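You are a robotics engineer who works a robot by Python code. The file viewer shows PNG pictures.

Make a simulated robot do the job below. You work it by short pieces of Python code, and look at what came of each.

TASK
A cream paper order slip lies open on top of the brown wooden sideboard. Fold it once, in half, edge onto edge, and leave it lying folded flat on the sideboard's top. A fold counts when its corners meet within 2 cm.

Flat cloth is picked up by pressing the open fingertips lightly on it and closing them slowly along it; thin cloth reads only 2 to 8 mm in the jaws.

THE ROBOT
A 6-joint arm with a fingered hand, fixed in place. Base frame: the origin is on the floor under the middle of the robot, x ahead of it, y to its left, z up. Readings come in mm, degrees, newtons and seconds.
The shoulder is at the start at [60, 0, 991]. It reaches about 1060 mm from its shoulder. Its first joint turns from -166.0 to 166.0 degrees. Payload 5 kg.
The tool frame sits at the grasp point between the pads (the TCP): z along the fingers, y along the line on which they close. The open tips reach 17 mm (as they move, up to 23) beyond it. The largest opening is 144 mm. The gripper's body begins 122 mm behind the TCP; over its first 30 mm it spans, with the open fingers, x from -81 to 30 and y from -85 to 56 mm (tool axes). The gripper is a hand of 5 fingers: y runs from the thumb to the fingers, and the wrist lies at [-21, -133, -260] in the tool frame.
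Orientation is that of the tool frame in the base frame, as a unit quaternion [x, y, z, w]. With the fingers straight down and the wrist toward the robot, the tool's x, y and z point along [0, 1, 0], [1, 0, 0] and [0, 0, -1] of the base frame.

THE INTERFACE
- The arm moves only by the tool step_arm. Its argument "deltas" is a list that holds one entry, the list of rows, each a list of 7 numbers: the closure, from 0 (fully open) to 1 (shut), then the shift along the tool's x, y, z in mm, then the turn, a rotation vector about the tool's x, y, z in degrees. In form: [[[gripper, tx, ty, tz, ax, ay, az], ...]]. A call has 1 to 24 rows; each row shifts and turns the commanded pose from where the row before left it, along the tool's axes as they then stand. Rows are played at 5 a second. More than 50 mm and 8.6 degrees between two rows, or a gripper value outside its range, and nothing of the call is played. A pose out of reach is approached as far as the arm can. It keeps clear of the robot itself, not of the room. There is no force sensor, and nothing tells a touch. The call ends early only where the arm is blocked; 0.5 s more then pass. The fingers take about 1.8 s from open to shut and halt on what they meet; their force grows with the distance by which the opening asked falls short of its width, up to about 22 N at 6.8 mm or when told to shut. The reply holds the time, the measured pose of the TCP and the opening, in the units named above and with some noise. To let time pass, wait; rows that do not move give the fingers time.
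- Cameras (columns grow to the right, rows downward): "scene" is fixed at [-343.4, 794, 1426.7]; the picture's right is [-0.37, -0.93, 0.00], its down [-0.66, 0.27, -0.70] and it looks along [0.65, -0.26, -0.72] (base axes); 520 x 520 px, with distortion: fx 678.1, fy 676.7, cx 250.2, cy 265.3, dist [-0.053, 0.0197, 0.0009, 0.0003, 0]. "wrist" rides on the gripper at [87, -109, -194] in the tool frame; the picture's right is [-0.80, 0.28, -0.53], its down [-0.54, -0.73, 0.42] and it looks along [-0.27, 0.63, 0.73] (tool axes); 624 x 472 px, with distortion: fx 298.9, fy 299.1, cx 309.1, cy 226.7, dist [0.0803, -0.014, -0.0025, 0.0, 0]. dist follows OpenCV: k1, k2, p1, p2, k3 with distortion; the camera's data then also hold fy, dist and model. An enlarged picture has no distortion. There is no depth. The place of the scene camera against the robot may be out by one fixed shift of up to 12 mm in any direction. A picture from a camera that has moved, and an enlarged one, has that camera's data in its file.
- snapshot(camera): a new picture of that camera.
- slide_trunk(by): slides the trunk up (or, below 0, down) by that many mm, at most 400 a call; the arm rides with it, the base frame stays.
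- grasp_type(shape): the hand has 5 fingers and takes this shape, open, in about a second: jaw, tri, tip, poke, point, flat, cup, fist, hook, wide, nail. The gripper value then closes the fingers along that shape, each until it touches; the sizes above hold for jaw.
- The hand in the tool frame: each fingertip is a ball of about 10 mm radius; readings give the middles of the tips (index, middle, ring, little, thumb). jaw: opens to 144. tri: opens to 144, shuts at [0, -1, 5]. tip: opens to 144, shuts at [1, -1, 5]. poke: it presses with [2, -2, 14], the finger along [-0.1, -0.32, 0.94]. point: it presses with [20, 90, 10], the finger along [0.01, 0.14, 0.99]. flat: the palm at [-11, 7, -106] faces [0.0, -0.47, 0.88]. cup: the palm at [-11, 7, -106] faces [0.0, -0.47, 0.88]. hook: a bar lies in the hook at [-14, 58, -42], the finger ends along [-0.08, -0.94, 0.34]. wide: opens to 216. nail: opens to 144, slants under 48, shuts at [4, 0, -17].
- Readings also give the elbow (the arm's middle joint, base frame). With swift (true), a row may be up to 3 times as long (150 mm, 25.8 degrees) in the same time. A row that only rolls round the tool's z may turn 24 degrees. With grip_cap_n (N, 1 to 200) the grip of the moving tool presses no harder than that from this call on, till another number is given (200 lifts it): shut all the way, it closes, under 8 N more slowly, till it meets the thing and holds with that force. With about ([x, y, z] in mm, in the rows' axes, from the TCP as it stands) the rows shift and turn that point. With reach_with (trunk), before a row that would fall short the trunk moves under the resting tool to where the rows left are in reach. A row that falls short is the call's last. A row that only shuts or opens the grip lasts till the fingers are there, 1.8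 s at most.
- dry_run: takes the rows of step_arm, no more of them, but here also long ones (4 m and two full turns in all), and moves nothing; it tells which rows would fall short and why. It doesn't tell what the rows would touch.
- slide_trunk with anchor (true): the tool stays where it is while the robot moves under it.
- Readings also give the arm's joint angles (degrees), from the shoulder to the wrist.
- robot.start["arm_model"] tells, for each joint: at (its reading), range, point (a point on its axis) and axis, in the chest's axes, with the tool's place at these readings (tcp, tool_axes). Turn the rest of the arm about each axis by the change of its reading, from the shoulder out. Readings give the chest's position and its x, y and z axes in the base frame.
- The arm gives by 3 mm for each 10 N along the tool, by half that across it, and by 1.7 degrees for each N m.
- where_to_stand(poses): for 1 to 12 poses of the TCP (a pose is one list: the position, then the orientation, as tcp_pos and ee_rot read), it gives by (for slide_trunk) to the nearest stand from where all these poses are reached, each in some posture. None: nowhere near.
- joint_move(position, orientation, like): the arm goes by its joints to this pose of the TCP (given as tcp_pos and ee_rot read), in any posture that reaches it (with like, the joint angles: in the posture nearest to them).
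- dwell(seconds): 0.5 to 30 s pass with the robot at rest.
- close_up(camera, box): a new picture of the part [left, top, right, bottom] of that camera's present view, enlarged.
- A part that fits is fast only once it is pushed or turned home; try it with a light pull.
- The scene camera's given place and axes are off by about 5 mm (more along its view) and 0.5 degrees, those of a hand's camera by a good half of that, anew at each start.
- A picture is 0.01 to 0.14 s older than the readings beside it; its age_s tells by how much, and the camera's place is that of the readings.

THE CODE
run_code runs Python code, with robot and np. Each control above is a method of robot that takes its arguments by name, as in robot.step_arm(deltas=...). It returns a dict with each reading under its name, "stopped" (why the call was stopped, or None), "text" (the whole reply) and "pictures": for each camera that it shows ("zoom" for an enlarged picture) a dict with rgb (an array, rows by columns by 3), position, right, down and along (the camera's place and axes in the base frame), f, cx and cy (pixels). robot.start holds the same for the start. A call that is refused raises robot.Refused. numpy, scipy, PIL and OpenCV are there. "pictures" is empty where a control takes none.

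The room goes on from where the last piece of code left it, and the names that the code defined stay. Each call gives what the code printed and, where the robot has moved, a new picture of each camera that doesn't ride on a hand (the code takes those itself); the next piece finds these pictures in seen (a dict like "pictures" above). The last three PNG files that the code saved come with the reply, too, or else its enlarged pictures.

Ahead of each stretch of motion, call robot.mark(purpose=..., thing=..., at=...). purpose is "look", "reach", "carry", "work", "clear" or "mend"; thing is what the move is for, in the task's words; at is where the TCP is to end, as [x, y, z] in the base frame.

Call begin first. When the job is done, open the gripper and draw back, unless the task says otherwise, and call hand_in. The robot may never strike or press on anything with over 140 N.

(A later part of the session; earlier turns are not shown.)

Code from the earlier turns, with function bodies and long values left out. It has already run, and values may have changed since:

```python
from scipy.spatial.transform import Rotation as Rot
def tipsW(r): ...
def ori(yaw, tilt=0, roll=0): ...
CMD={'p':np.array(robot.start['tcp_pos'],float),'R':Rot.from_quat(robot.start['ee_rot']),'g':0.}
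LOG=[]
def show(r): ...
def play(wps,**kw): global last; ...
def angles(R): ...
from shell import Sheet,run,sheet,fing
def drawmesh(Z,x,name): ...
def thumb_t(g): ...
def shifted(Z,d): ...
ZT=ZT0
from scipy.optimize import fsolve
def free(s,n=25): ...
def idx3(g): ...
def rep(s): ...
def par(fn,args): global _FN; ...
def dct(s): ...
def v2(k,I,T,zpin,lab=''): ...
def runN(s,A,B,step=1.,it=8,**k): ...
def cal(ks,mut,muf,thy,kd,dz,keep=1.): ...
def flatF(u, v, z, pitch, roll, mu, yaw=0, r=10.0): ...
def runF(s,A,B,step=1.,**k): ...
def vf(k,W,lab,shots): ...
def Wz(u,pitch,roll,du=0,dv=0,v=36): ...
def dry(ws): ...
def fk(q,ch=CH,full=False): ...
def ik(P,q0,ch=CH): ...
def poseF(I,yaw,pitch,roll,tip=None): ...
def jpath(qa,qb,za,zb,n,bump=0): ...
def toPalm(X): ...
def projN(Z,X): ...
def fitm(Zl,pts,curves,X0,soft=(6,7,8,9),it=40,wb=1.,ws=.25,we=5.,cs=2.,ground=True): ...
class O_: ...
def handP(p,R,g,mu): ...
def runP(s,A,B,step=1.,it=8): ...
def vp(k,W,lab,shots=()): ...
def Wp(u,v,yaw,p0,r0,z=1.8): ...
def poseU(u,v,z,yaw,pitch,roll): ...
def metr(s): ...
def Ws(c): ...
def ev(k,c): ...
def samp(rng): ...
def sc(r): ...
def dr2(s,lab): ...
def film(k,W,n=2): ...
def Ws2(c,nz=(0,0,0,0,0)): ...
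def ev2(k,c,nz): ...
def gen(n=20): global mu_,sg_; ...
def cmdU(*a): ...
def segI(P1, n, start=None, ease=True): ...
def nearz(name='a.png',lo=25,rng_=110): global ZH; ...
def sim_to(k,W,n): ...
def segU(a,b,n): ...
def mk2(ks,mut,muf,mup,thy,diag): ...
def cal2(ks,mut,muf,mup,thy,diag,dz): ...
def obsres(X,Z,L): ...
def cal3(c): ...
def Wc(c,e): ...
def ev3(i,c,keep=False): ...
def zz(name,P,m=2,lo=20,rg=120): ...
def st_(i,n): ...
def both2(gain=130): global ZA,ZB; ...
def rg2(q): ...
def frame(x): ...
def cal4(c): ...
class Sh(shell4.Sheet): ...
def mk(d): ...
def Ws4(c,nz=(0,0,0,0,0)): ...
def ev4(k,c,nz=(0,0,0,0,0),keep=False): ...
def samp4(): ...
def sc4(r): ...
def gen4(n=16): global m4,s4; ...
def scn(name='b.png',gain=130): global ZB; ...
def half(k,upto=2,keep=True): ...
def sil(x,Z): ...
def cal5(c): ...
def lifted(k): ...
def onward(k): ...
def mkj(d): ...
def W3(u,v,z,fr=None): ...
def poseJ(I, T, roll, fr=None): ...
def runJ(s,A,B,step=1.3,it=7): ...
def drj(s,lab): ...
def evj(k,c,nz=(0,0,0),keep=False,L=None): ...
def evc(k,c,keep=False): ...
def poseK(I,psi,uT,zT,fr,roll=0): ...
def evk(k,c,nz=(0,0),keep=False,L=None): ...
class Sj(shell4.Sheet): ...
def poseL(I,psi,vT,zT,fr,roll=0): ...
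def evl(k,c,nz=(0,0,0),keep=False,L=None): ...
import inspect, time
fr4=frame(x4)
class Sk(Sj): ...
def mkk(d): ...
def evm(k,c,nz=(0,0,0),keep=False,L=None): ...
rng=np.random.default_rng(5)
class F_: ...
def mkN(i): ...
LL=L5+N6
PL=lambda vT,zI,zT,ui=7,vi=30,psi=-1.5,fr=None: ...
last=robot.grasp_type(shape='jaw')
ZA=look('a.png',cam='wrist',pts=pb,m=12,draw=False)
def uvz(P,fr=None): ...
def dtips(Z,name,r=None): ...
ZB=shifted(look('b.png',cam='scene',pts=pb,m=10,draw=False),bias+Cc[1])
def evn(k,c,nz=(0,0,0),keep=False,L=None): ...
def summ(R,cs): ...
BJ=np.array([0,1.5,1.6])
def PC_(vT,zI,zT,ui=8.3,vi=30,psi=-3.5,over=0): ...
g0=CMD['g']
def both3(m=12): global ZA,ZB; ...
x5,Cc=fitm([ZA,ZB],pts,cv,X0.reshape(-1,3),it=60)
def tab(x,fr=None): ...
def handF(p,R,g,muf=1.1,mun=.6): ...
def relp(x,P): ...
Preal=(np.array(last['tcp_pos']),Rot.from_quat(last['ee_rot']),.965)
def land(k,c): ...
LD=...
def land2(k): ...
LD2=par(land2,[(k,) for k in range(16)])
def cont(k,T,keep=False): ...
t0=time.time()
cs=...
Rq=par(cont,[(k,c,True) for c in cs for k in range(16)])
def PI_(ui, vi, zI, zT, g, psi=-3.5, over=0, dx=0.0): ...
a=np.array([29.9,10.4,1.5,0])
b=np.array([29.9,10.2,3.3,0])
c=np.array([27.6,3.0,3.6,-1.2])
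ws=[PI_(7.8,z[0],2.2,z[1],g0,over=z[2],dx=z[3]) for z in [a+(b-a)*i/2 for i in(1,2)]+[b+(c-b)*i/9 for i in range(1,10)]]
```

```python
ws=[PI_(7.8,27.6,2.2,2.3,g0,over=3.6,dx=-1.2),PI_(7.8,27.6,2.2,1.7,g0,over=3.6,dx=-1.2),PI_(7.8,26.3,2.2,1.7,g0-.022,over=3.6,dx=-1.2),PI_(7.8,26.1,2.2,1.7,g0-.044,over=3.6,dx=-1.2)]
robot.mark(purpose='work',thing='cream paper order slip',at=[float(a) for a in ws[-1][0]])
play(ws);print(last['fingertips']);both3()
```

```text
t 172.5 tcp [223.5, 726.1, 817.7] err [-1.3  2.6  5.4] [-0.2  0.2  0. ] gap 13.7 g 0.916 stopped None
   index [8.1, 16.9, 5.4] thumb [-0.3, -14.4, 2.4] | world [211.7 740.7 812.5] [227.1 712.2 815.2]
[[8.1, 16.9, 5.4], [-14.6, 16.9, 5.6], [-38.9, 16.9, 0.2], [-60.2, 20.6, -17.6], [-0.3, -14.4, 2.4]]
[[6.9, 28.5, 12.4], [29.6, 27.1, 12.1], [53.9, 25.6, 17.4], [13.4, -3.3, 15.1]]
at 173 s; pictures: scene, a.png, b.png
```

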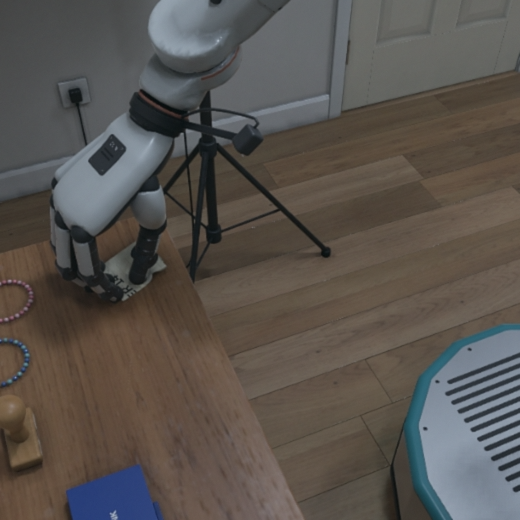

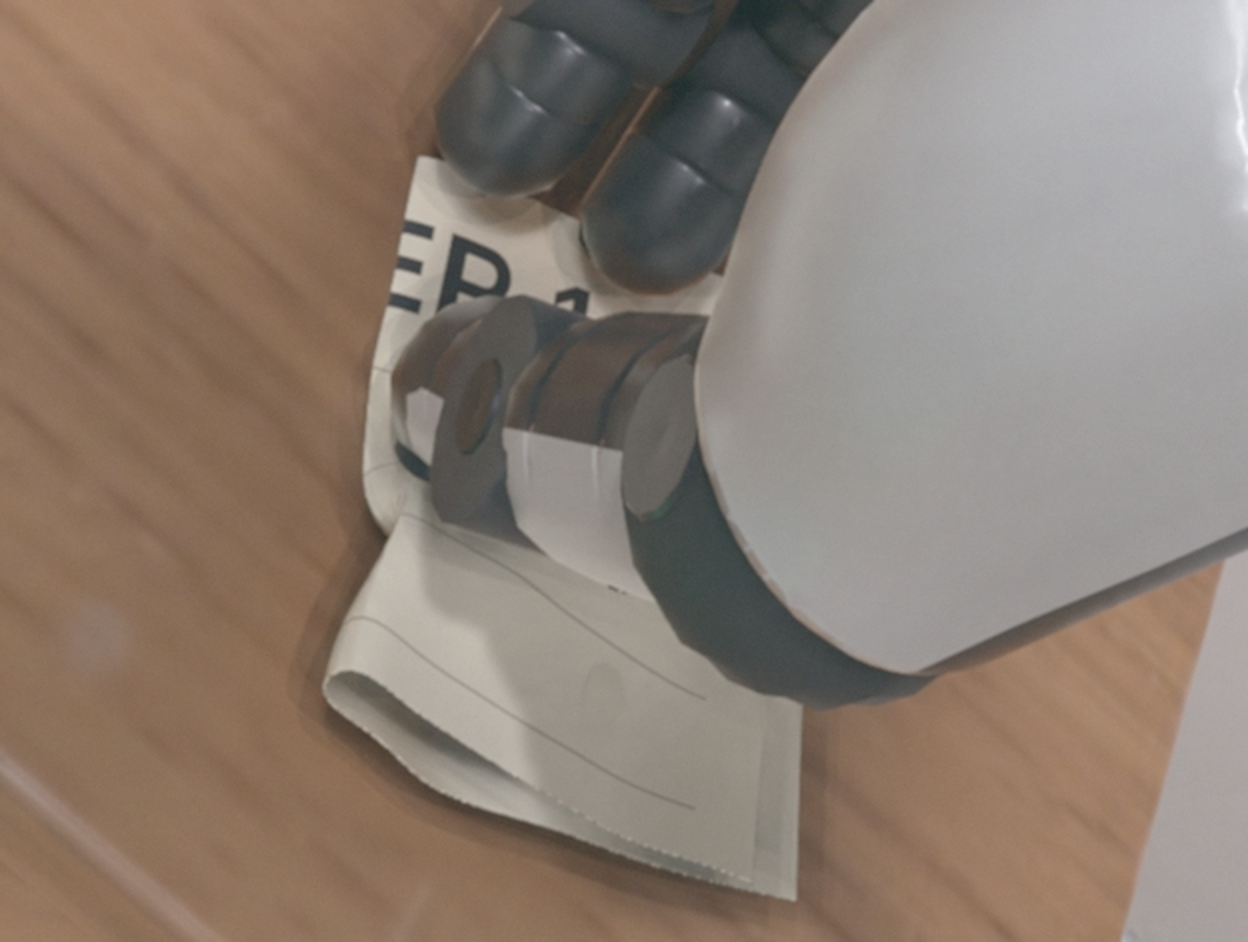

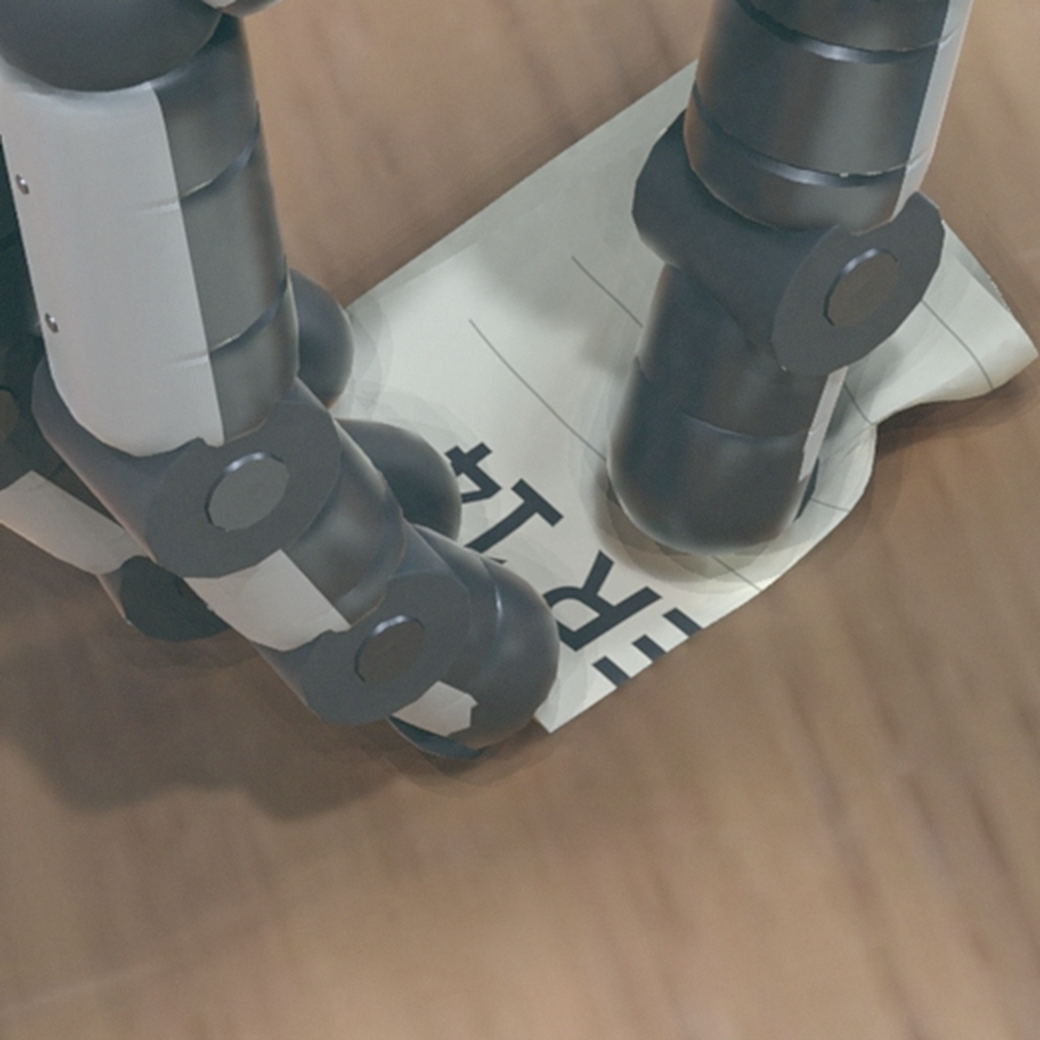

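```python
pts=[(0,(797,899),(-63.5,-38.1)),(0,(752,883),(63.5,-38.1)),(0,(694,808),(56,-32)),(0,(704,698),(56,-18.3)),(1,(550,733),(0,38.1)),(0,(417,156),(0,38.1)),(1,(470,320),(56,9.1)),(1,(572,257),(56,-4.6))]
cv=[(0,('v',-38.1,4,63.5),[(335,673),(360,673),(420,715),(500,768),(580,815),(680,860)]),(0,('v',-38.1,-63.5,4),[(325,692),(370,735),(430,790),(500,816),(600,845),(700,878)]),
(0,('v',-32,0,56),[(350,619),(375,620),(430,660),(500,707),(600,768)]),(0,('v',-18.3,4,56),[(402,515),(460,540),(520,578),(620,650)]),(0,('v',-4.6,0,20),[(366,474),(395,463)]),(0,('v',9.1,0,20),[(374,368),(390,372)]),
(0,('s',-63.5,-38.1,38.1),[(799,800),(801,710)]),(0,('s',63.5,-38.1,38.1),[(754,800),(757,710)]),(0,('v',38.1,0,63.5),[(438,158),(545,200),(578,215),(720,275)]),
(1,('v',9.1,0,56),[(520,378),(600,453),(720,560),(760,588)]),(1,('v',-4.6,0,56),[(640,325),(815,500),(845,511)]),(1,('v',-18.3,4,56),[(848,388),(868,422)]),(1,('v',-32,0,56),[(925,303),(965,345),(993,388)]),
(1,('v',-38.1,0,63.5),[(945,222),(1000,300),(1037,352)]),(1,('s',-63.5,-38.1,38.1),[(350,305),(500,198),(690,63)]),
(1,('s',0,0,38.1),[(615,690),(700,632),(760,590)])]
x6,Cc=fitm([ZA,ZB],pts,cv,x5-10*fr4[1],it=60)
drawmesh(shifted(ZA,Cc[0]),x6,'a.png');drawmesh(shifted(ZB,Cc[1]),x6,'b.png');dtips(shifted(ZB,Cc[1]),'b.png');dtips(ZA,'a.png');tab(x6)
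print(relp(x6,(np.array(last['tcp_pos']),Rot.from_quat(last['ee_rot']),.956)))
```

```text
rms obs 0.47 edge 0.35 cam [[0.4, -1.3, 0.2], [-0.4, 1.3, -0.6]]
u
[[63. 63. 62. 62. 61. 61. 61. 60. 60. 60. 59.]
 [24. 25. 26. 25. 25. 24. 24. 23. 22. 22. 21.]
 [17. 17. 18. 18. 17. 16. 16. 15. 14. 14. 13.]
 [10. 10. 14. 10.  9.  9.  8.  7.  7.  6.  5.]
 [ 2.  6. 11.  8.  2.  1.  1.  0. -0. -1. -2.]
 [ 4.  4.  5.  6.  7.  8.  8.  8.  7.  7.  6.]
 [11. 12. 13. 14. 14. 16. 15. 14. 13. 13. 12.]
 [19. 20. 20. 21. 22. 24. 23. 22. 21. 20. 19.]
 [58. 58. 59. 60. 60. 60. 60. 60. 59. 59. 58.]]
v
[[-43. -36. -28. -20. -13.  -6.   2.  10.  17.  24.  32.]
 [-45. -39. -33. -25. -18. -10.  -3.   5.  12.  20.  28.]
 [-42. -37. -30. -26. -19. -11.  -3.   4.  12.  19.  27.]
 [-40. -33. -27. -22. -19. -12.  -4.   4.  11.  19.  26.]
 [-40. -32. -25. -18. -14. -11.  -3.   4.  12.  19.  27.]
 [-40. -33. -25. -19. -12. -10.  -3.   4.  12.  19.  27.]
 [-43. -36. -28. -22. -14.  -6.   1.   9.  17.  24.  32.]]
z
[[21. 19. 18. 17. 16. 15. 14. 13. 11. 10.  8.]
 [15. 11.  8.  7.  6.  4.  4.  3.  2.  1.  1.]
 [11.  7.  3.  2.  1.  1.  1.  1.  1.  1.  1.]
 [10.  5.  1.  1.  1.  1.  1.  1.  1.  1.  1.]
 [13.  7.  7.  2.  2.  2.  2.  2.  1.  1.  1.]
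 [14. 13. 13.  9.  5.  6.  5.  5.  5.  5.  5.]
 [21. 21. 18. 15.  9.  2.  2.  3.  3.  4.  4.]
 [18. 18. 19. 15. 11.  4.  6.  7.  8.  9. 10.]
 [18. 16. 16. 17. 13.  6.  7.  9. 10. 11.  8.]
 [16. 14. 13. 13. 14. 10.  5.  4.  7.  8.  8.]
 [20. 17. 16. 12. 12. 13. 11. 11. 11. 11. 10.]]
corners 5.4 2.4
[13.2  7.3 -8.3]
at 173 s; pictures: b.png, a.png
```

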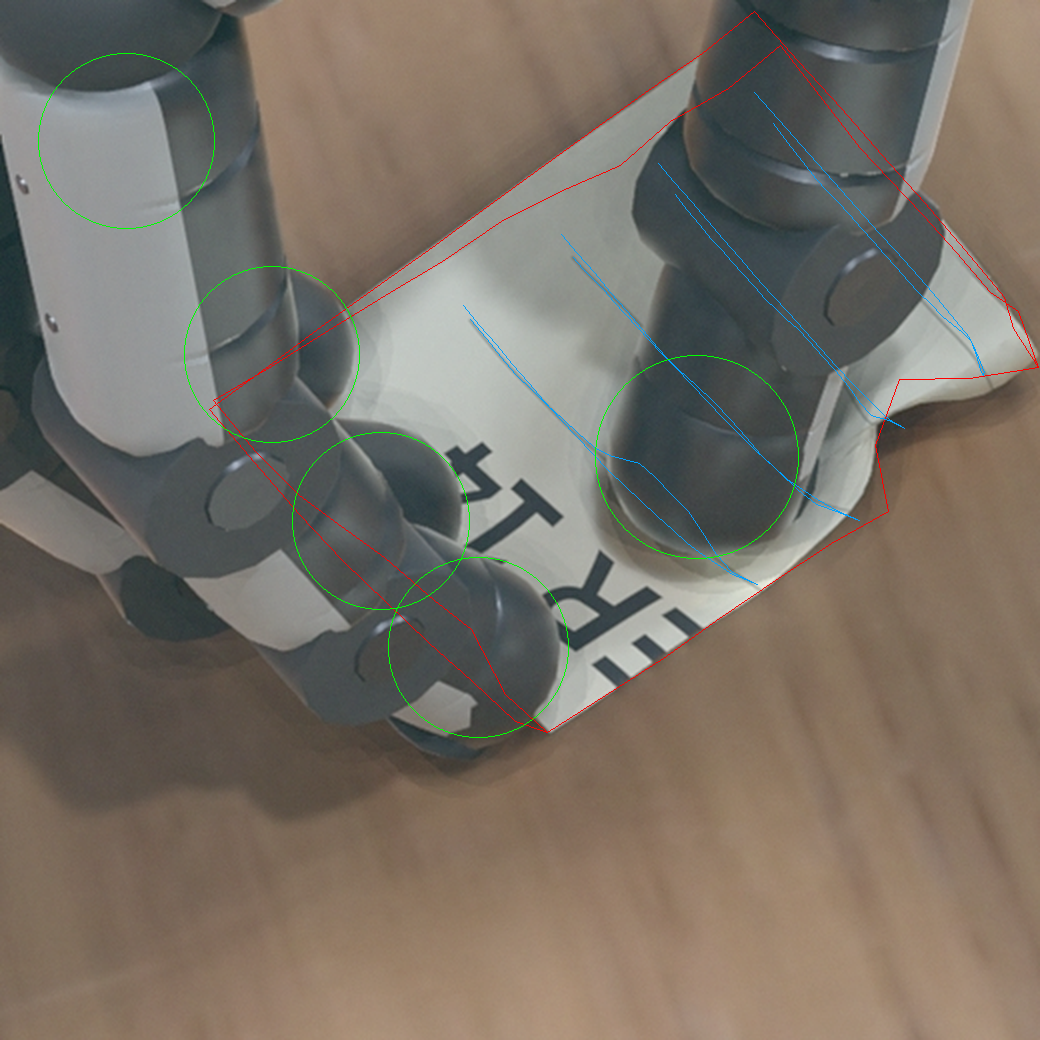

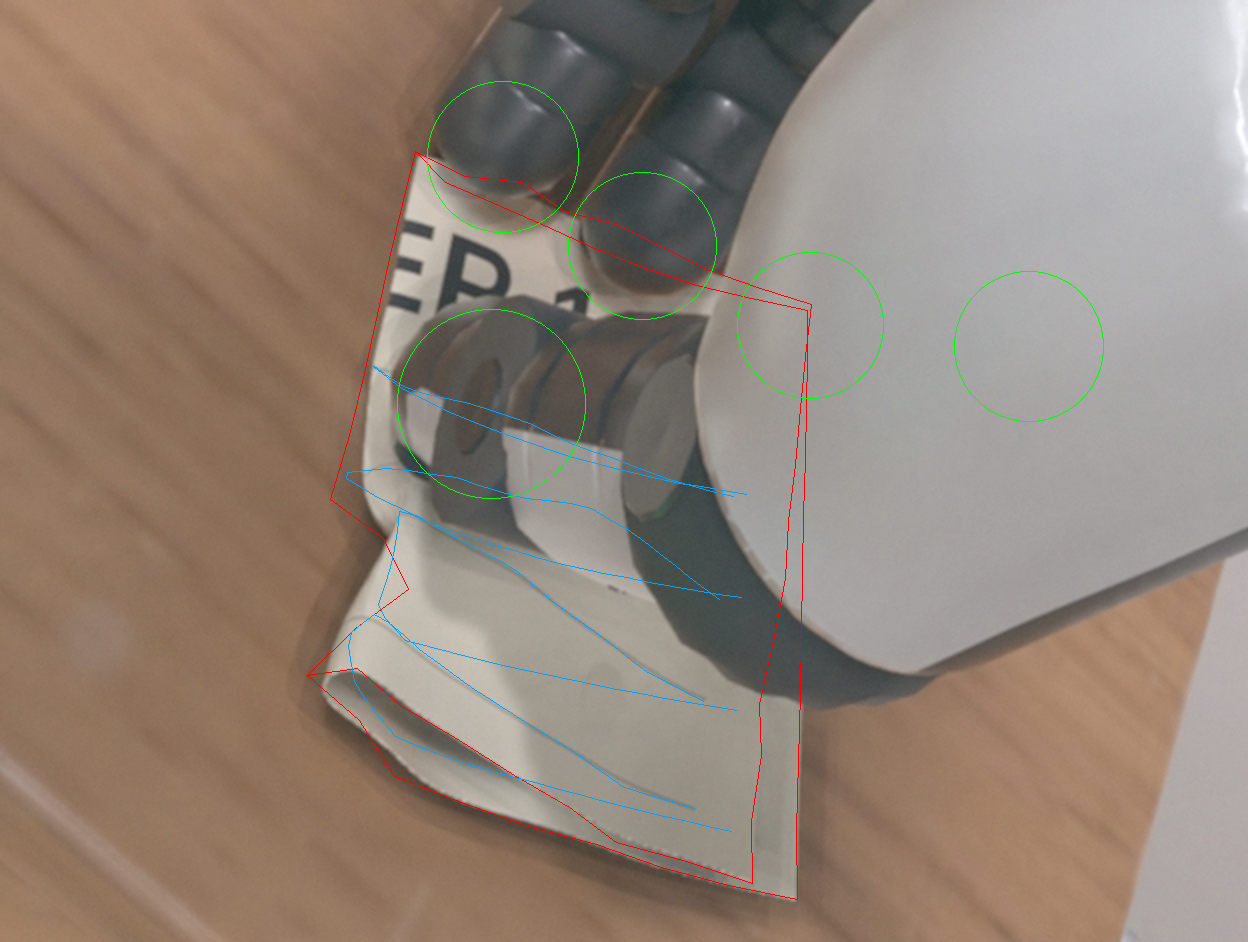

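```python
def PT_(uT,vT,zI,zT,g,psi,over,dx=-1.2):
    P=PI_(0,0,zI,zT,g,psi,over,dx);T=P[0]+BJ-[dx,0,0]+P[1].apply(thumb_t(g));d=W3(uT,vT,0,fr4)-T;d[2]=0
    return P[0]+d,P[1],g
T0=uvz(CMD['p']+BJ+[1.2,0,0]+CMD['R'].apply(thumb_t(CMD['g'])))[0];print(T0,CMD['g'])
g1=CMD['g'];uT,vT=T0[:2]
K=[(uT,vT,3.7,1.7,g1,-3.0,3.1),(uT,vT,5.,1.7,g1,-2.3,2.8),(uT,vT+.9,5.,1.7,g1+.028,-1.4,2.8),(uT,vT+1.8,5.,1.7,g1+.056,-.5,2.8),(uT,vT+2.7,4.8,1.7,1.,.5,2.8),(uT,vT+2.7,4.3,1.9,1.,.5,2.8),
   (uT,vT+2.7,3.3,2.4,1.,.5,3.1),(uT,vT+3.,2.4,3.2,1.,.5,3.7),(uT,vT+3.5,2.2,4.2,1.,.5,4.5),(uT,vT+4,2.2,5.2,1.,.5,5.3)]
ws=[PT_(*k) for k in K]
for P in ws:print(np.round(angles(P[1]),1),uvz([P[0]+BJ+P[1].apply(idx3(P[2])),P[0]+BJ+P[1].apply(thumb_t(P[2]))]).ravel())
robot.mark(purpose='mend',thing='cream paper order slip',at=[float(a) for a in ws[-1][0]])
pb=np.array([x6.reshape(17,11,3)[i,j] for i,j in((0,0),(0,-1),(-1,0),(-1,-1),(8,0),(8,-1),(6,0))])
play(ws[:6]);print(last['fingertips']);both3()
```

```text
[15.  -8.   9.1] 0.9158298790541182
[103.7  -2.8  -0. ] [ 6.3 26.4 10.2 13.9 -7.7  9.6]
[104.4  -5.   -0. ] [ 5.9 26.3 11.8 13.9 -7.7  9.9]
[105.3  -5.6  -0. ] [ 5.3 23.  11.8 13.9 -6.8  9.9]
[106.2  -6.4   0. ] [ 4.8 19.7 11.8 13.9 -5.9  9.9]
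[107.2  -6.9   0. ] [ 4.4 16.4 11.6 13.9 -5.   9.9]
[107.2  -5.1  -0. ] [ 4.4 16.5 11.1 13.9 -5.  10.1]
[107.2  -1.1  -0. ] [ 4.4 16.5  9.8 13.9 -5.  10.3]
[107.2   3.5  -0. ] [ 4.4 16.7  8.3 13.9 -4.7 10.5]
[107.2   6.7  -0. ] [ 4.4 17.   7.3 13.9 -4.2 10.7]
[107.2   9.4  -0. ] [ 4.4 17.3  6.5 13.9 -3.7 10.9]
t 174.3 tcp [223.2, 722.3, 818.7] err [-1.6  2.8  4.3] [-0.2  0.  -0.3] gap 12.5 g 1.0 stopped None
   index [8.3, 14.7, 4.6] thumb [2.3, -11.1, 2.4] | world [210.8 734.2 815.5] [224.3 711.3 815.3]
[[8.3, 14.7, 4.6], [-15.0, 15.3, 5.0], [-39.0, 12.0, 0.6], [-59.8, 15.1, -16.9], [2.3, -11.1, 2.4]]
[[4.1, 22.5, 15.4], [27.4, 23.4, 15.0], [51.5, 20.1, 19.1], [10.5, -3.3, 15.2]]
at 174 s; pictures: scene, a.png, b.png
```

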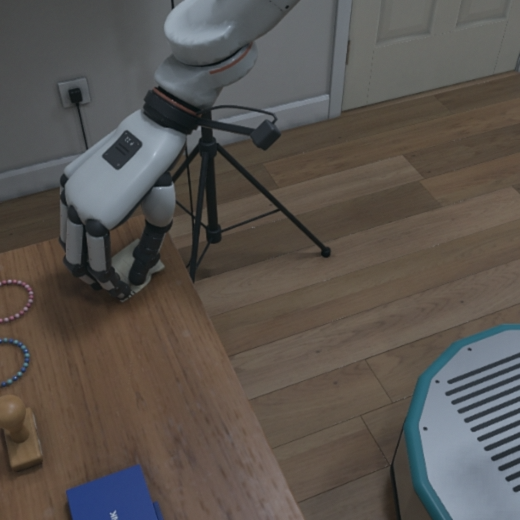

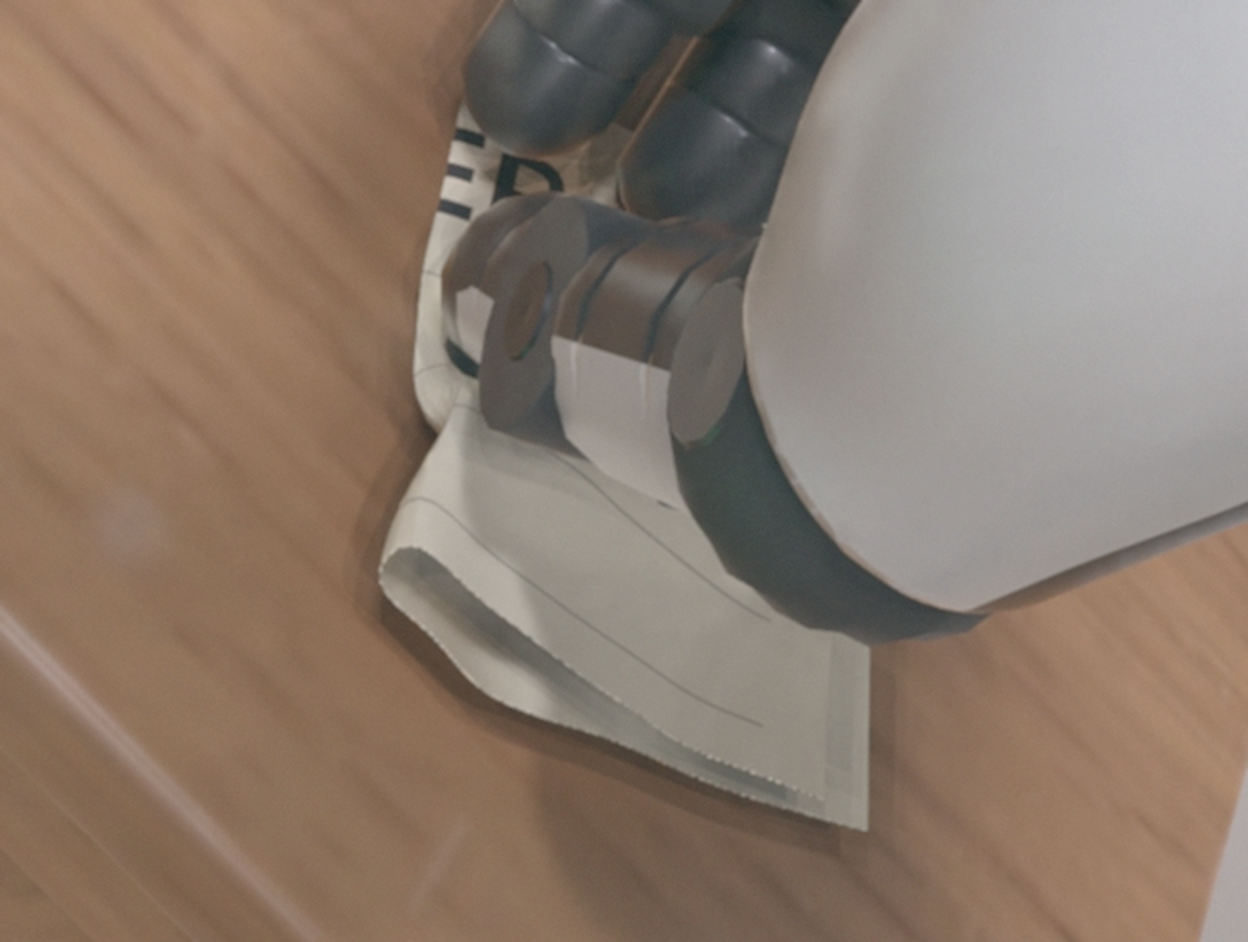

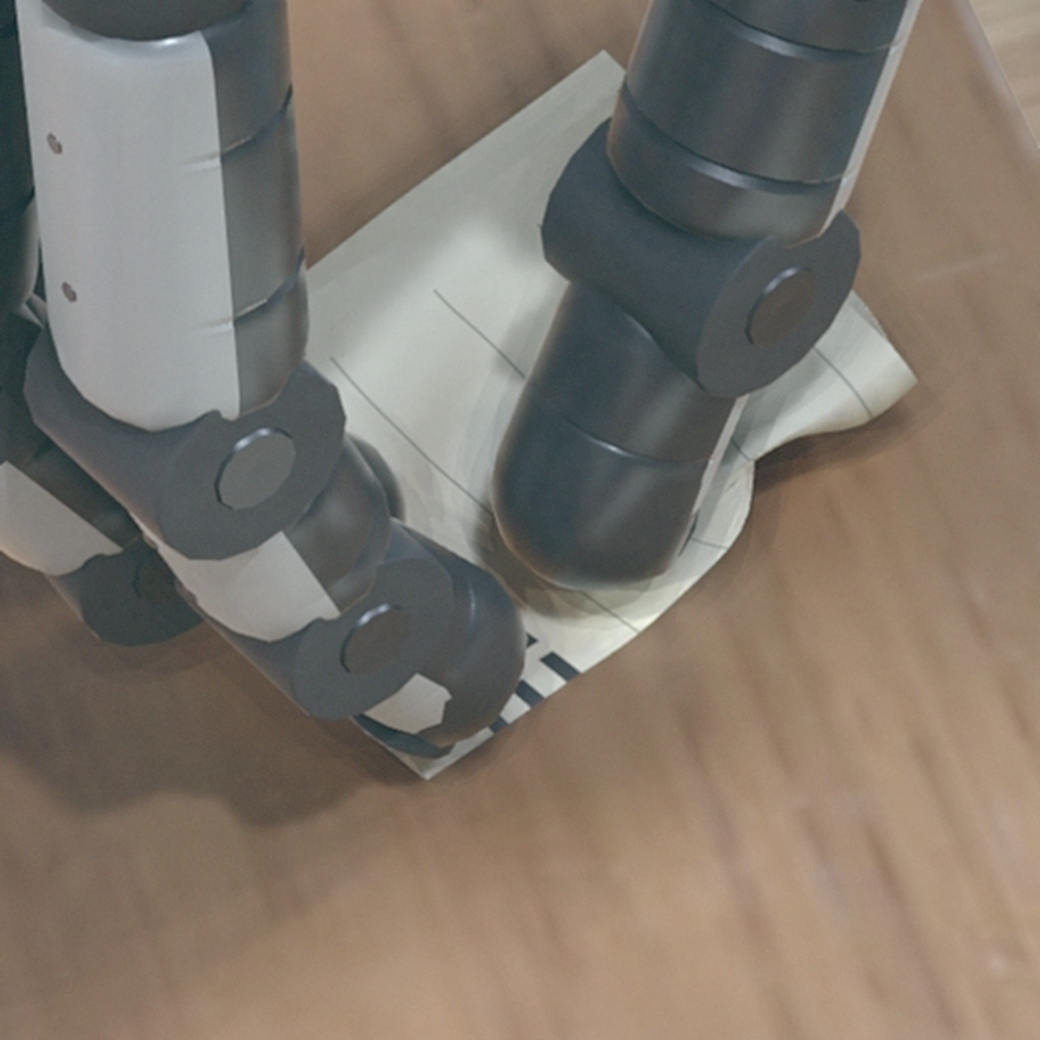

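```python
last=robot.dwell(seconds=.5);show(last);print(last['fingertips']);print(last['text'][:400])
for c,r in LOG:
    if r.get('shape')=='jaw' and c['g']>.8:print(r['t'],round(c['g'],2),r['finger_gap'],np.round(angles(c['R'])[1],0),r['fingertips'][0],r['fingertips'][1],r['fingertips'][2],r['fingertips'][4],tipsW(r)[[0,1,4],2].round(1),round(r['tcp_pos'][2]-c['p'][2],1))
both3(4)
```

```text
t 174.8 tcp [223.2, 722.5, 818.5] err [-1.6  3.   4.1] [-0.2  0.  -0.3] gap 12.5 g 1.0 stopped None
   index [8.8, 14.2, 5.5] thumb [2.3, -11.1, 2.4] | world [210.4 733.8 814.3] [224.3 711.5 815.1]
[[8.8, 14.2, 5.5], [-15.0, 15.3, 5.0], [-38.6, 11.0, 0.7], [-61.1, 14.5, -17.5], [2.3, -11.1, 2.4]]
t: 174.8
tcp_pos: [223.2, 722.5, 818.5]
ee_rot: [-0.152, 0.987, 0.045, -0.007]
finger_gap: 12.5
shape: jaw
fingertips: [[8.8, 14.2, 5.5], [-15.0, 15.3, 5.0], [-38.6, 11.0, 0.7], [-61.1, 14.5, -17.5], [2.3, -11.1, 2.4]]
joint angles: [-68.2, 52.7, 0.0, 82.8, -100.8, -31.0, 87.5]
elbow: [173.5, 285.1, 1331.3]
trunk travel left (down, up): [-560.0, 30.0]
chest position: [0.2, 1.4, 1148.6]
chest axes:
110.6 1.0 17.7 -2.0 [8.5, 17.3, 4.3] [-15.0, 18.9, 5.5] [-39.7, 14.8, 0.3] [0.3, -13.9, 2.9] [833.6 831.  833.5] -0.4
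113.3 1.0 17.5 -36.0 [8.5, 17.3, 4.3] [-15.0, 17.4, 4.7] [-39.7, 14.8, 0.3] [0.3, -13.9, 2.9] [833.9 832.4 816.3] 0.6
115.3 1.0 17.8 5.0 [8.5, 17.3, 4.3] [-15.0, 17.4, 4.7] [-39.7, 14.8, 0.3] [0.3, -13.9, 2.9] [813.5 811.1 817. ] 0.7
121.0 0.85 26.7 14.0 [8.6, 23.6, 5.7] [-15.2, 21.6, 4.3] [-39.1, 20.3, -0.9] [0.9, -19.4, 3.2] [811.3 811.2 823.5] 1.2
123.6 0.84 28.3 -1.0 [8.5, 24.2, 4.8] [-15.0, 22.9, 4.8] [-38.8, 20.4, -0.1] [-0.4, -19.8, 3.1] [813.4 811.5 814. ] 2.6
165.5 0.96 6.9 1.0 [7.7, 12.9, 5.3] [-16.2, 14.0, 5.7] [-39.2, 13.8, 0.8] [0.3, -14.7, 3.7] [841.3 840.8 843.2] 2.1
168.6 0.96 6.5 17.0 [7.4, 12.0, 4.7] [-16.2, 14.0, 5.7] [-39.2, 13.8, 0.8] [0.3, -13.8, 3.5] [812.2 810.6 820.7] 1.8
171.3 0.96 5.8 3.0 [7.8, 9.6, 4.8] [-16.1, 10.1, 5.0] [-39.0, 8.1, 0.5] [0.4, -11.4, 2.6] [812.7 812.5 815.7] 4.9
172.5 0.92 13.7 -0.0 [8.1, 16.9, 5.4] [-14.6, 16.9, 5.6] [-38.9, 16.9, 0.2] [-0.3, -14.4, 2.4] [812.5 812.2 815.2] 5.4
174.3 1.0 12.5 -5.0 [8.3, 14.7, 4.6] [-15.0, 15.3, 5.0] [-39.0, 12.0, 0.6] [2.3, -11.1, 2.4] [815.5 815.1 815.3] 4.3
[[3.7, 22.2, 14.2], [27.5, 23.6, 14.8], [51.1, 19.3, 18.7], [10.5, -3.1, 15.0]]
at 175 s; pictures: scene, a.png, b.png
```

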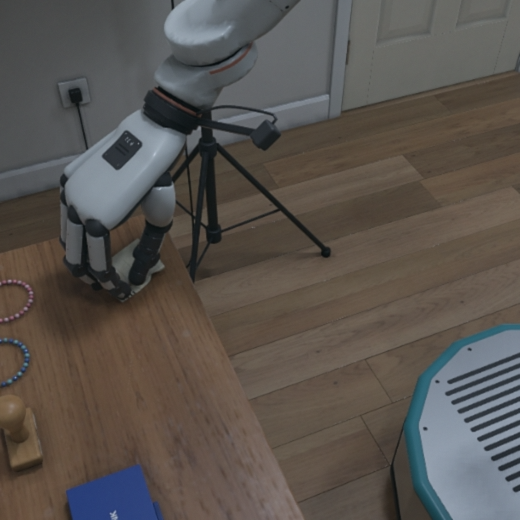

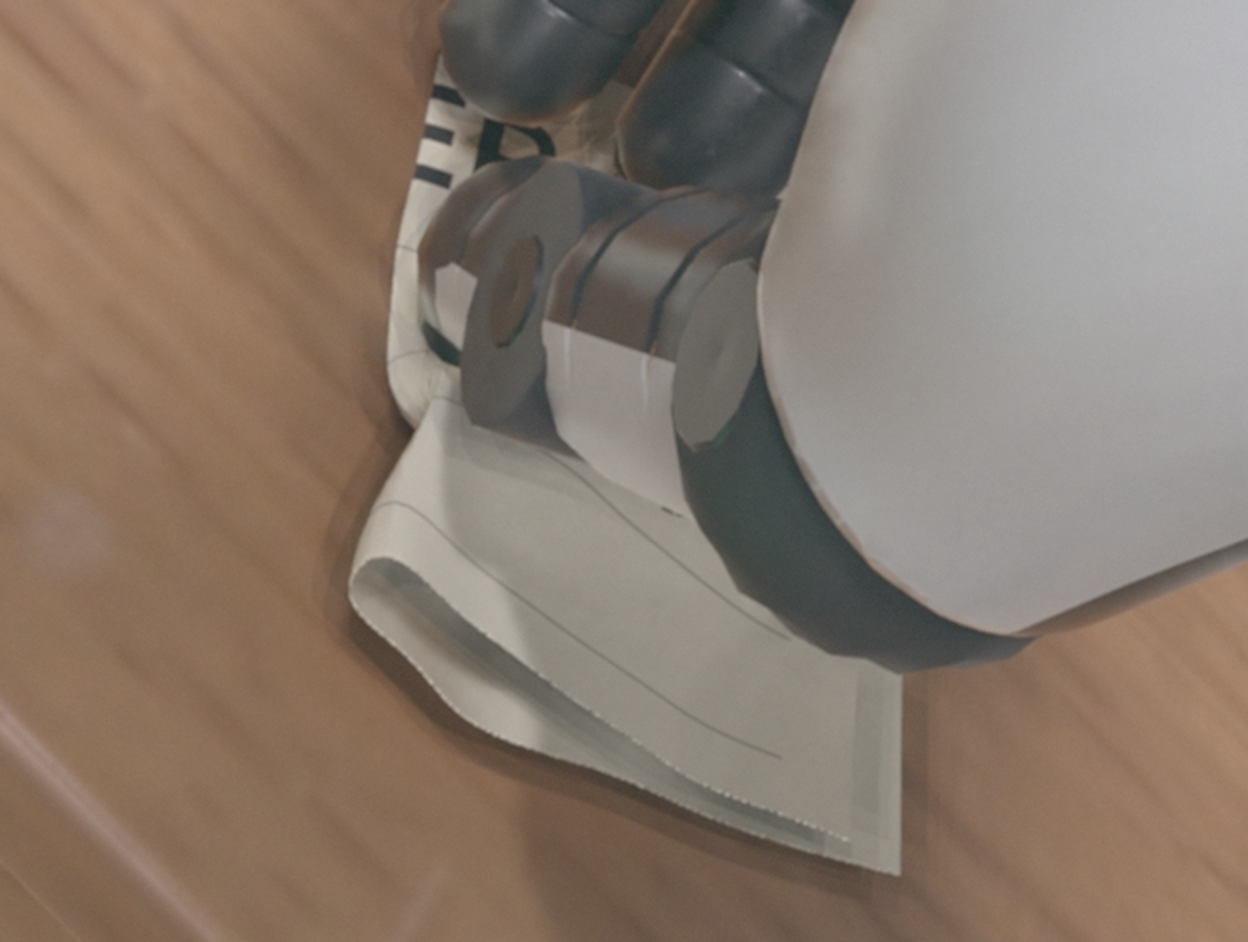

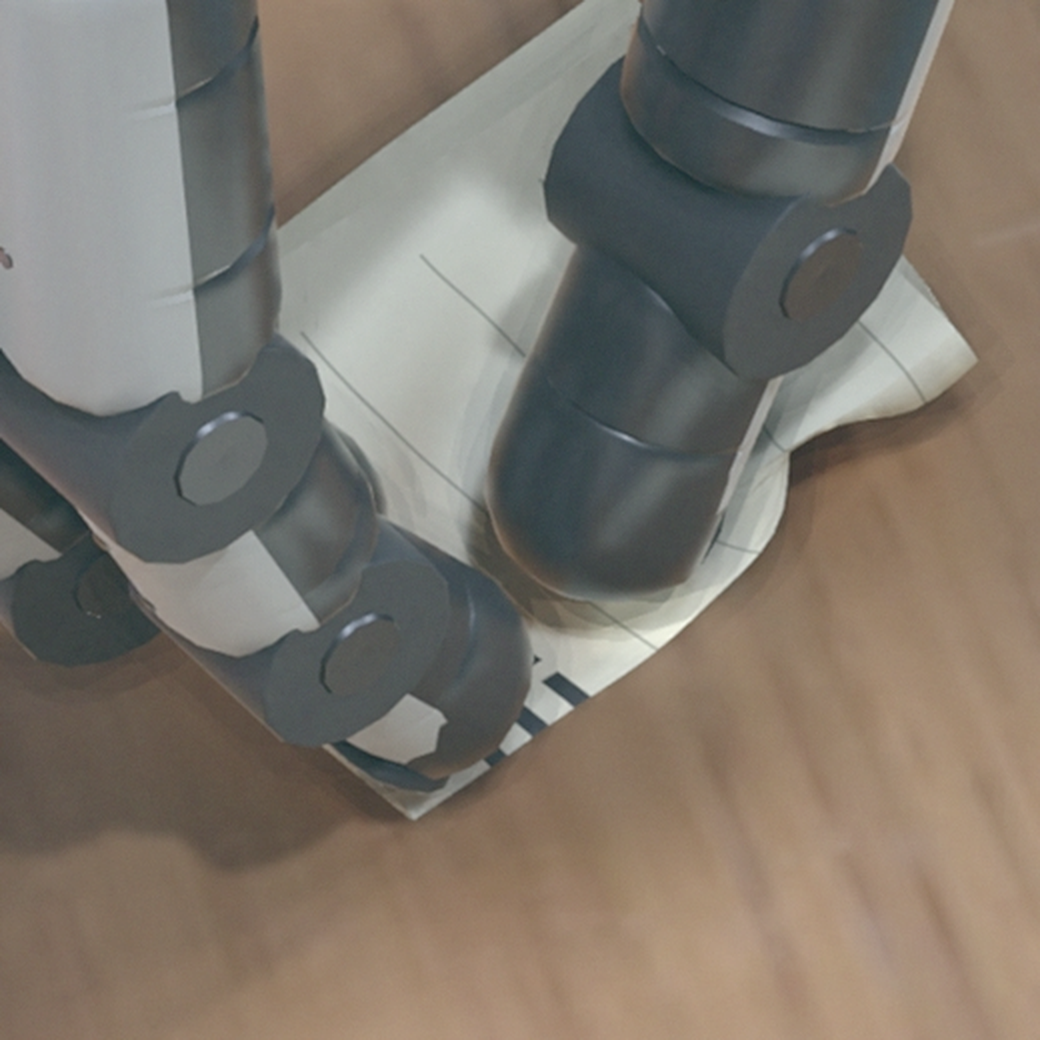

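```python
pts=[(0,(900,875),(-63.5,-38.1)),(0,(850,840),(63.5,-38.1)),(0,(782,757),(56,-32)),(0,(790,638),(56,-18.3)),(1,(415,820),(0,38.1)),(1,(302,332),(56,9.1)),(1,(421,255),(56,-4.6))]
cv=[(0,('v',-38.1,4,63.5),[(358,568),(385,557),(420,578),(470,625),(560,692),(640,752),(740,803)]),(0,('v',-38.1,-63.5,4),[(352,600),(400,655),(460,715),(520,748),(600,772),(700,817),(800,853)]),
(0,('v',-32,0,56),[(380,507),(400,504),(440,530),(500,580),(600,655),(700,722)]),(0,('v',-18.3,4,56),[(435,397),(570,466),(640,528),(720,590)]),(0,('v',-4.6,0,20),[(392,360),(422,348)]),(0,('v',9.1,0,20),[(398,246),(416,250)]),
(0,('s',-63.5,-38.1,38.1),[(901,780),(901,680)]),(0,('s',63.5,-38.1,38.1),[(853,760),(856,675)]),(0,('v',38.1,0,63.5),[(610,83),(632,90)]),
(1,('v',9.1,0,56),[(380,415),(475,503),(600,605),(655,648)]),(1,('v',-4.6,0,56),[(523,355),(720,543),(757,552)]),(1,('v',-18.3,4,56),[(765,432),(787,453)]),(1,('v',-32,0,56),[(862,322),(900,365),(925,402)]),
(1,('v',-38.1,0,63.5),[(900,262),(940,312),(977,360)]),(1,('s',-63.5,-38.1,38.1),[(282,228),(430,113),(580,2)]),(1,('v',38.1,-63.5,63.5),[(325,747),(370,785)]),
(1,('s',0,0,38.1),[(500,760),(590,698),(658,650)])]
x7,Cc=fitm([ZA,ZB],pts,cv,x6.copy(),it=60)
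drawmesh(shifted(ZA,Cc[0]),x7,'a.png');drawmesh(shifted(ZB,Cc[1]),x7,'b.png');dtips(shifted(ZB,Cc[1]),'b.png');dtips(ZA,'a.png');tab(x7)
def pfr(x):
    X=x.reshape(17,11,3);V=X[5,10]+X[6,10]-X[5,4]-X[6,4];V[2]=0;V/=np.linalg.norm(V);U=np.array([V[1],-V[0],0]);C=X[5,5]-U*23.8;C[2]=0;return U,V,C
f7=pfr(x7);print(np.degrees(np.arctan2(f7[1][1],f7[1][0])),uvz(tipsW(last),f7).tolist())
```

```text
rms obs 0.43 edge 0.2 cam [[0.8, -0.7, 0.2], [-0.8, 0.7, -0.9]]
u
[[64. 63. 62. 61. 61. 60. 60. 59. 59. 58. 58.]
 [26. 26. 26. 25. 24. 23. 23. 22. 21. 20. 19.]
 [18. 18. 18. 17. 16. 16. 15. 14. 13. 12. 11.]
 [10. 11. 14. 10.  9.  8.  7.  6.  5.  4.  3.]
 [ 3.  6. 10.  7.  1.  0. -1. -2. -3. -4. -4.]
 [ 3.  3.  4.  4.  6.  7.  6.  5.  4.  3.  2.]
 [10. 11. 12. 12. 13. 15. 13. 12. 11. 10. 10.]
 [18. 19. 19. 20. 21. 22. 21. 20. 19. 18. 17.]
 [57. 57. 58. 59. 59. 59. 59. 58. 58. 57. 56.]]
v
[[-40. -32. -25. -17. -10.  -2.   5.  13.  20.  28.  35.]
 [-43. -37. -31. -23. -16.  -8.  -1.   7.  14.  22.  29.]
 [-41. -35. -28. -24. -17.  -9.  -2.   6.  13.  21.  29.]
 [-39. -32. -26. -20. -18. -10.  -3.   5.  13.  20.  28.]
 [-38. -30. -23. -16. -13.  -9.  -2.   6.  13.  21.  28.]
 [-38. -31. -23. -16. -10.  -8.  -1.   7.  14.  22.  29.]
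 [-40. -33. -26. -19. -11.  -3.   4.  12.  20.  27.  35.]]
z
[[19. 18. 17. 17. 16. 14. 13. 11. 10.  9.  7.]
 [13.  9.  8.  6.  6.  5.  4.  3.  3.  2.  2.]
 [11.  6.  3.  2.  2.  2.  2.  2.  2.  2.  3.]
 [10.  6.  1.  1.  1.  2.  2.  2.  3.  3.  4.]
 [12.  7.  7.  2.  2.  3.  3.  3.  4.  4.  4.]
 [14. 13. 13.  8.  4.  5.  5.  5.  5.  5.  5.]
 [22. 20. 18. 15.  8.  1.  2.  2.  1.  1.  1.]
 [18. 18. 19. 15. 11.  4.  5.  5.  5.  4.  4.]
 [18. 16. 16. 17. 13.  6.  7.  7.  7.  6.  5.]
 [16. 14. 13. 14. 14. 11.  5.  5.  7.  8.  8.]
 [21. 18. 16. 13. 13. 12. 12. 12. 12. 12. 13.]]
corners 7.6 5.6
113.31917094625084 [[7.6, 31.6, 14.2], [31.4, 30.3, 14.8], [54.4, 23.2, 18.7], [76.9, 22.8, 37.1], [11.5, 5.6, 15.0]]
at 175 s; pictures: b.png, a.png
```

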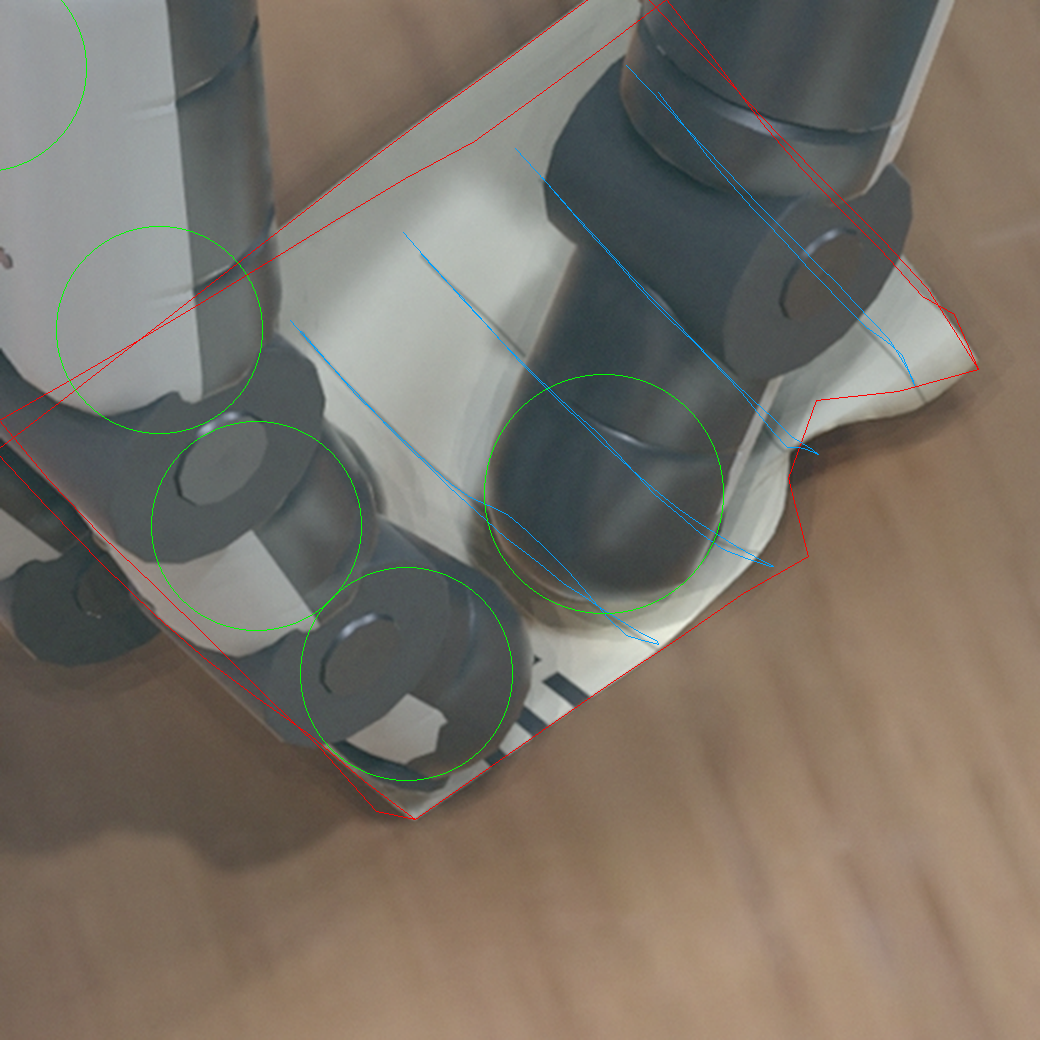

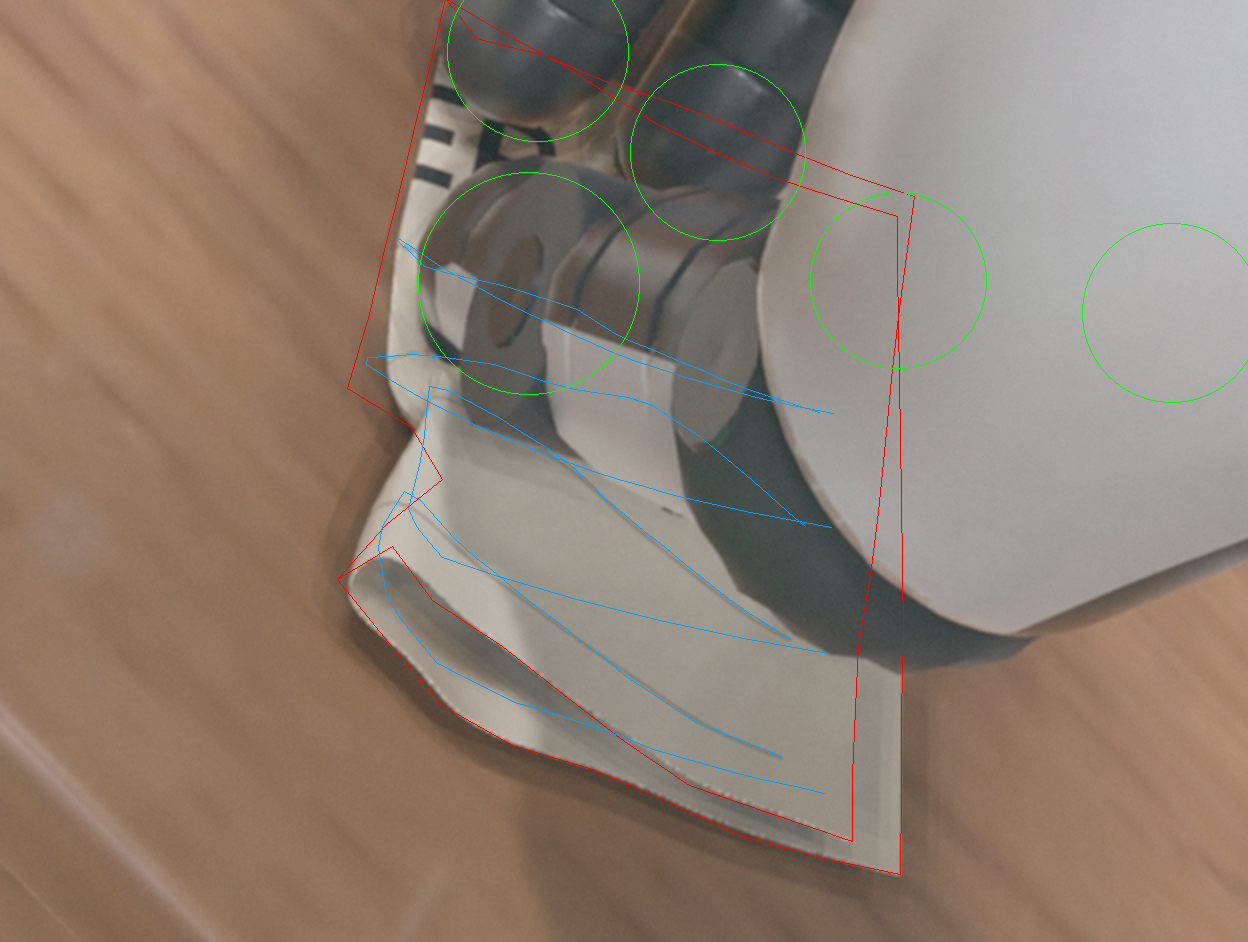

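```python
K=[(uT,vT+2.7,3.3,2.4,1.,.5,3.1),(uT,vT+3.1,2.4,3.0,1.,.5,3.7),(uT,vT+3.6,2.2,4.0,1.,.5,4.4),(uT,vT+4.1,2.2,4.9,1.,.5,5.),(uT,vT+4.5,2.2,5.6,1.,.5,5.3)]
ws=[PT_(*k) for k in K]
robot.mark(purpose='work',thing='cream paper order slip',at=[float(a) for a in ws[-1][0]])
play(ws);print(last['fingertips'],np.round(angles(CMD['R']),1));both3(4);print(uvz(tipsW(last),f7).tolist())
```

```text
t 176.0 tcp [222.1, 726.1, 817.4] err [-1.8  3.7  4.9] [-0.6  0.   0.2] gap 12.4 g 1.0 stopped None
   index [8.6, 11.8, 4.3] thumb [0.4, -12.2, 2.2] | world [210.7 734.  811.1] [225.3 714.1 817.3]
[[8.6, 11.8, 4.3], [-15.2, 14.4, 3.7], [-38.6, 11.0, 0.7], [-61.1, 14.5, -17.5], [0.4, -12.2, 2.2]] [107.2  10.5   0. ]
[[4.0, 22.3, 11.0], [27.8, 25.1, 11.2], [51.2, 22.4, 14.7], [12.3, -0.9, 17.2]]
[[7.9, 31.7, 11.0], [31.9, 31.7, 11.2], [54.8, 26.3, 14.7], [77.9, 30.4, 32.1], [13.5, 7.6, 17.2]]
at 178 s; pictures: scene, a.png, b.png
```

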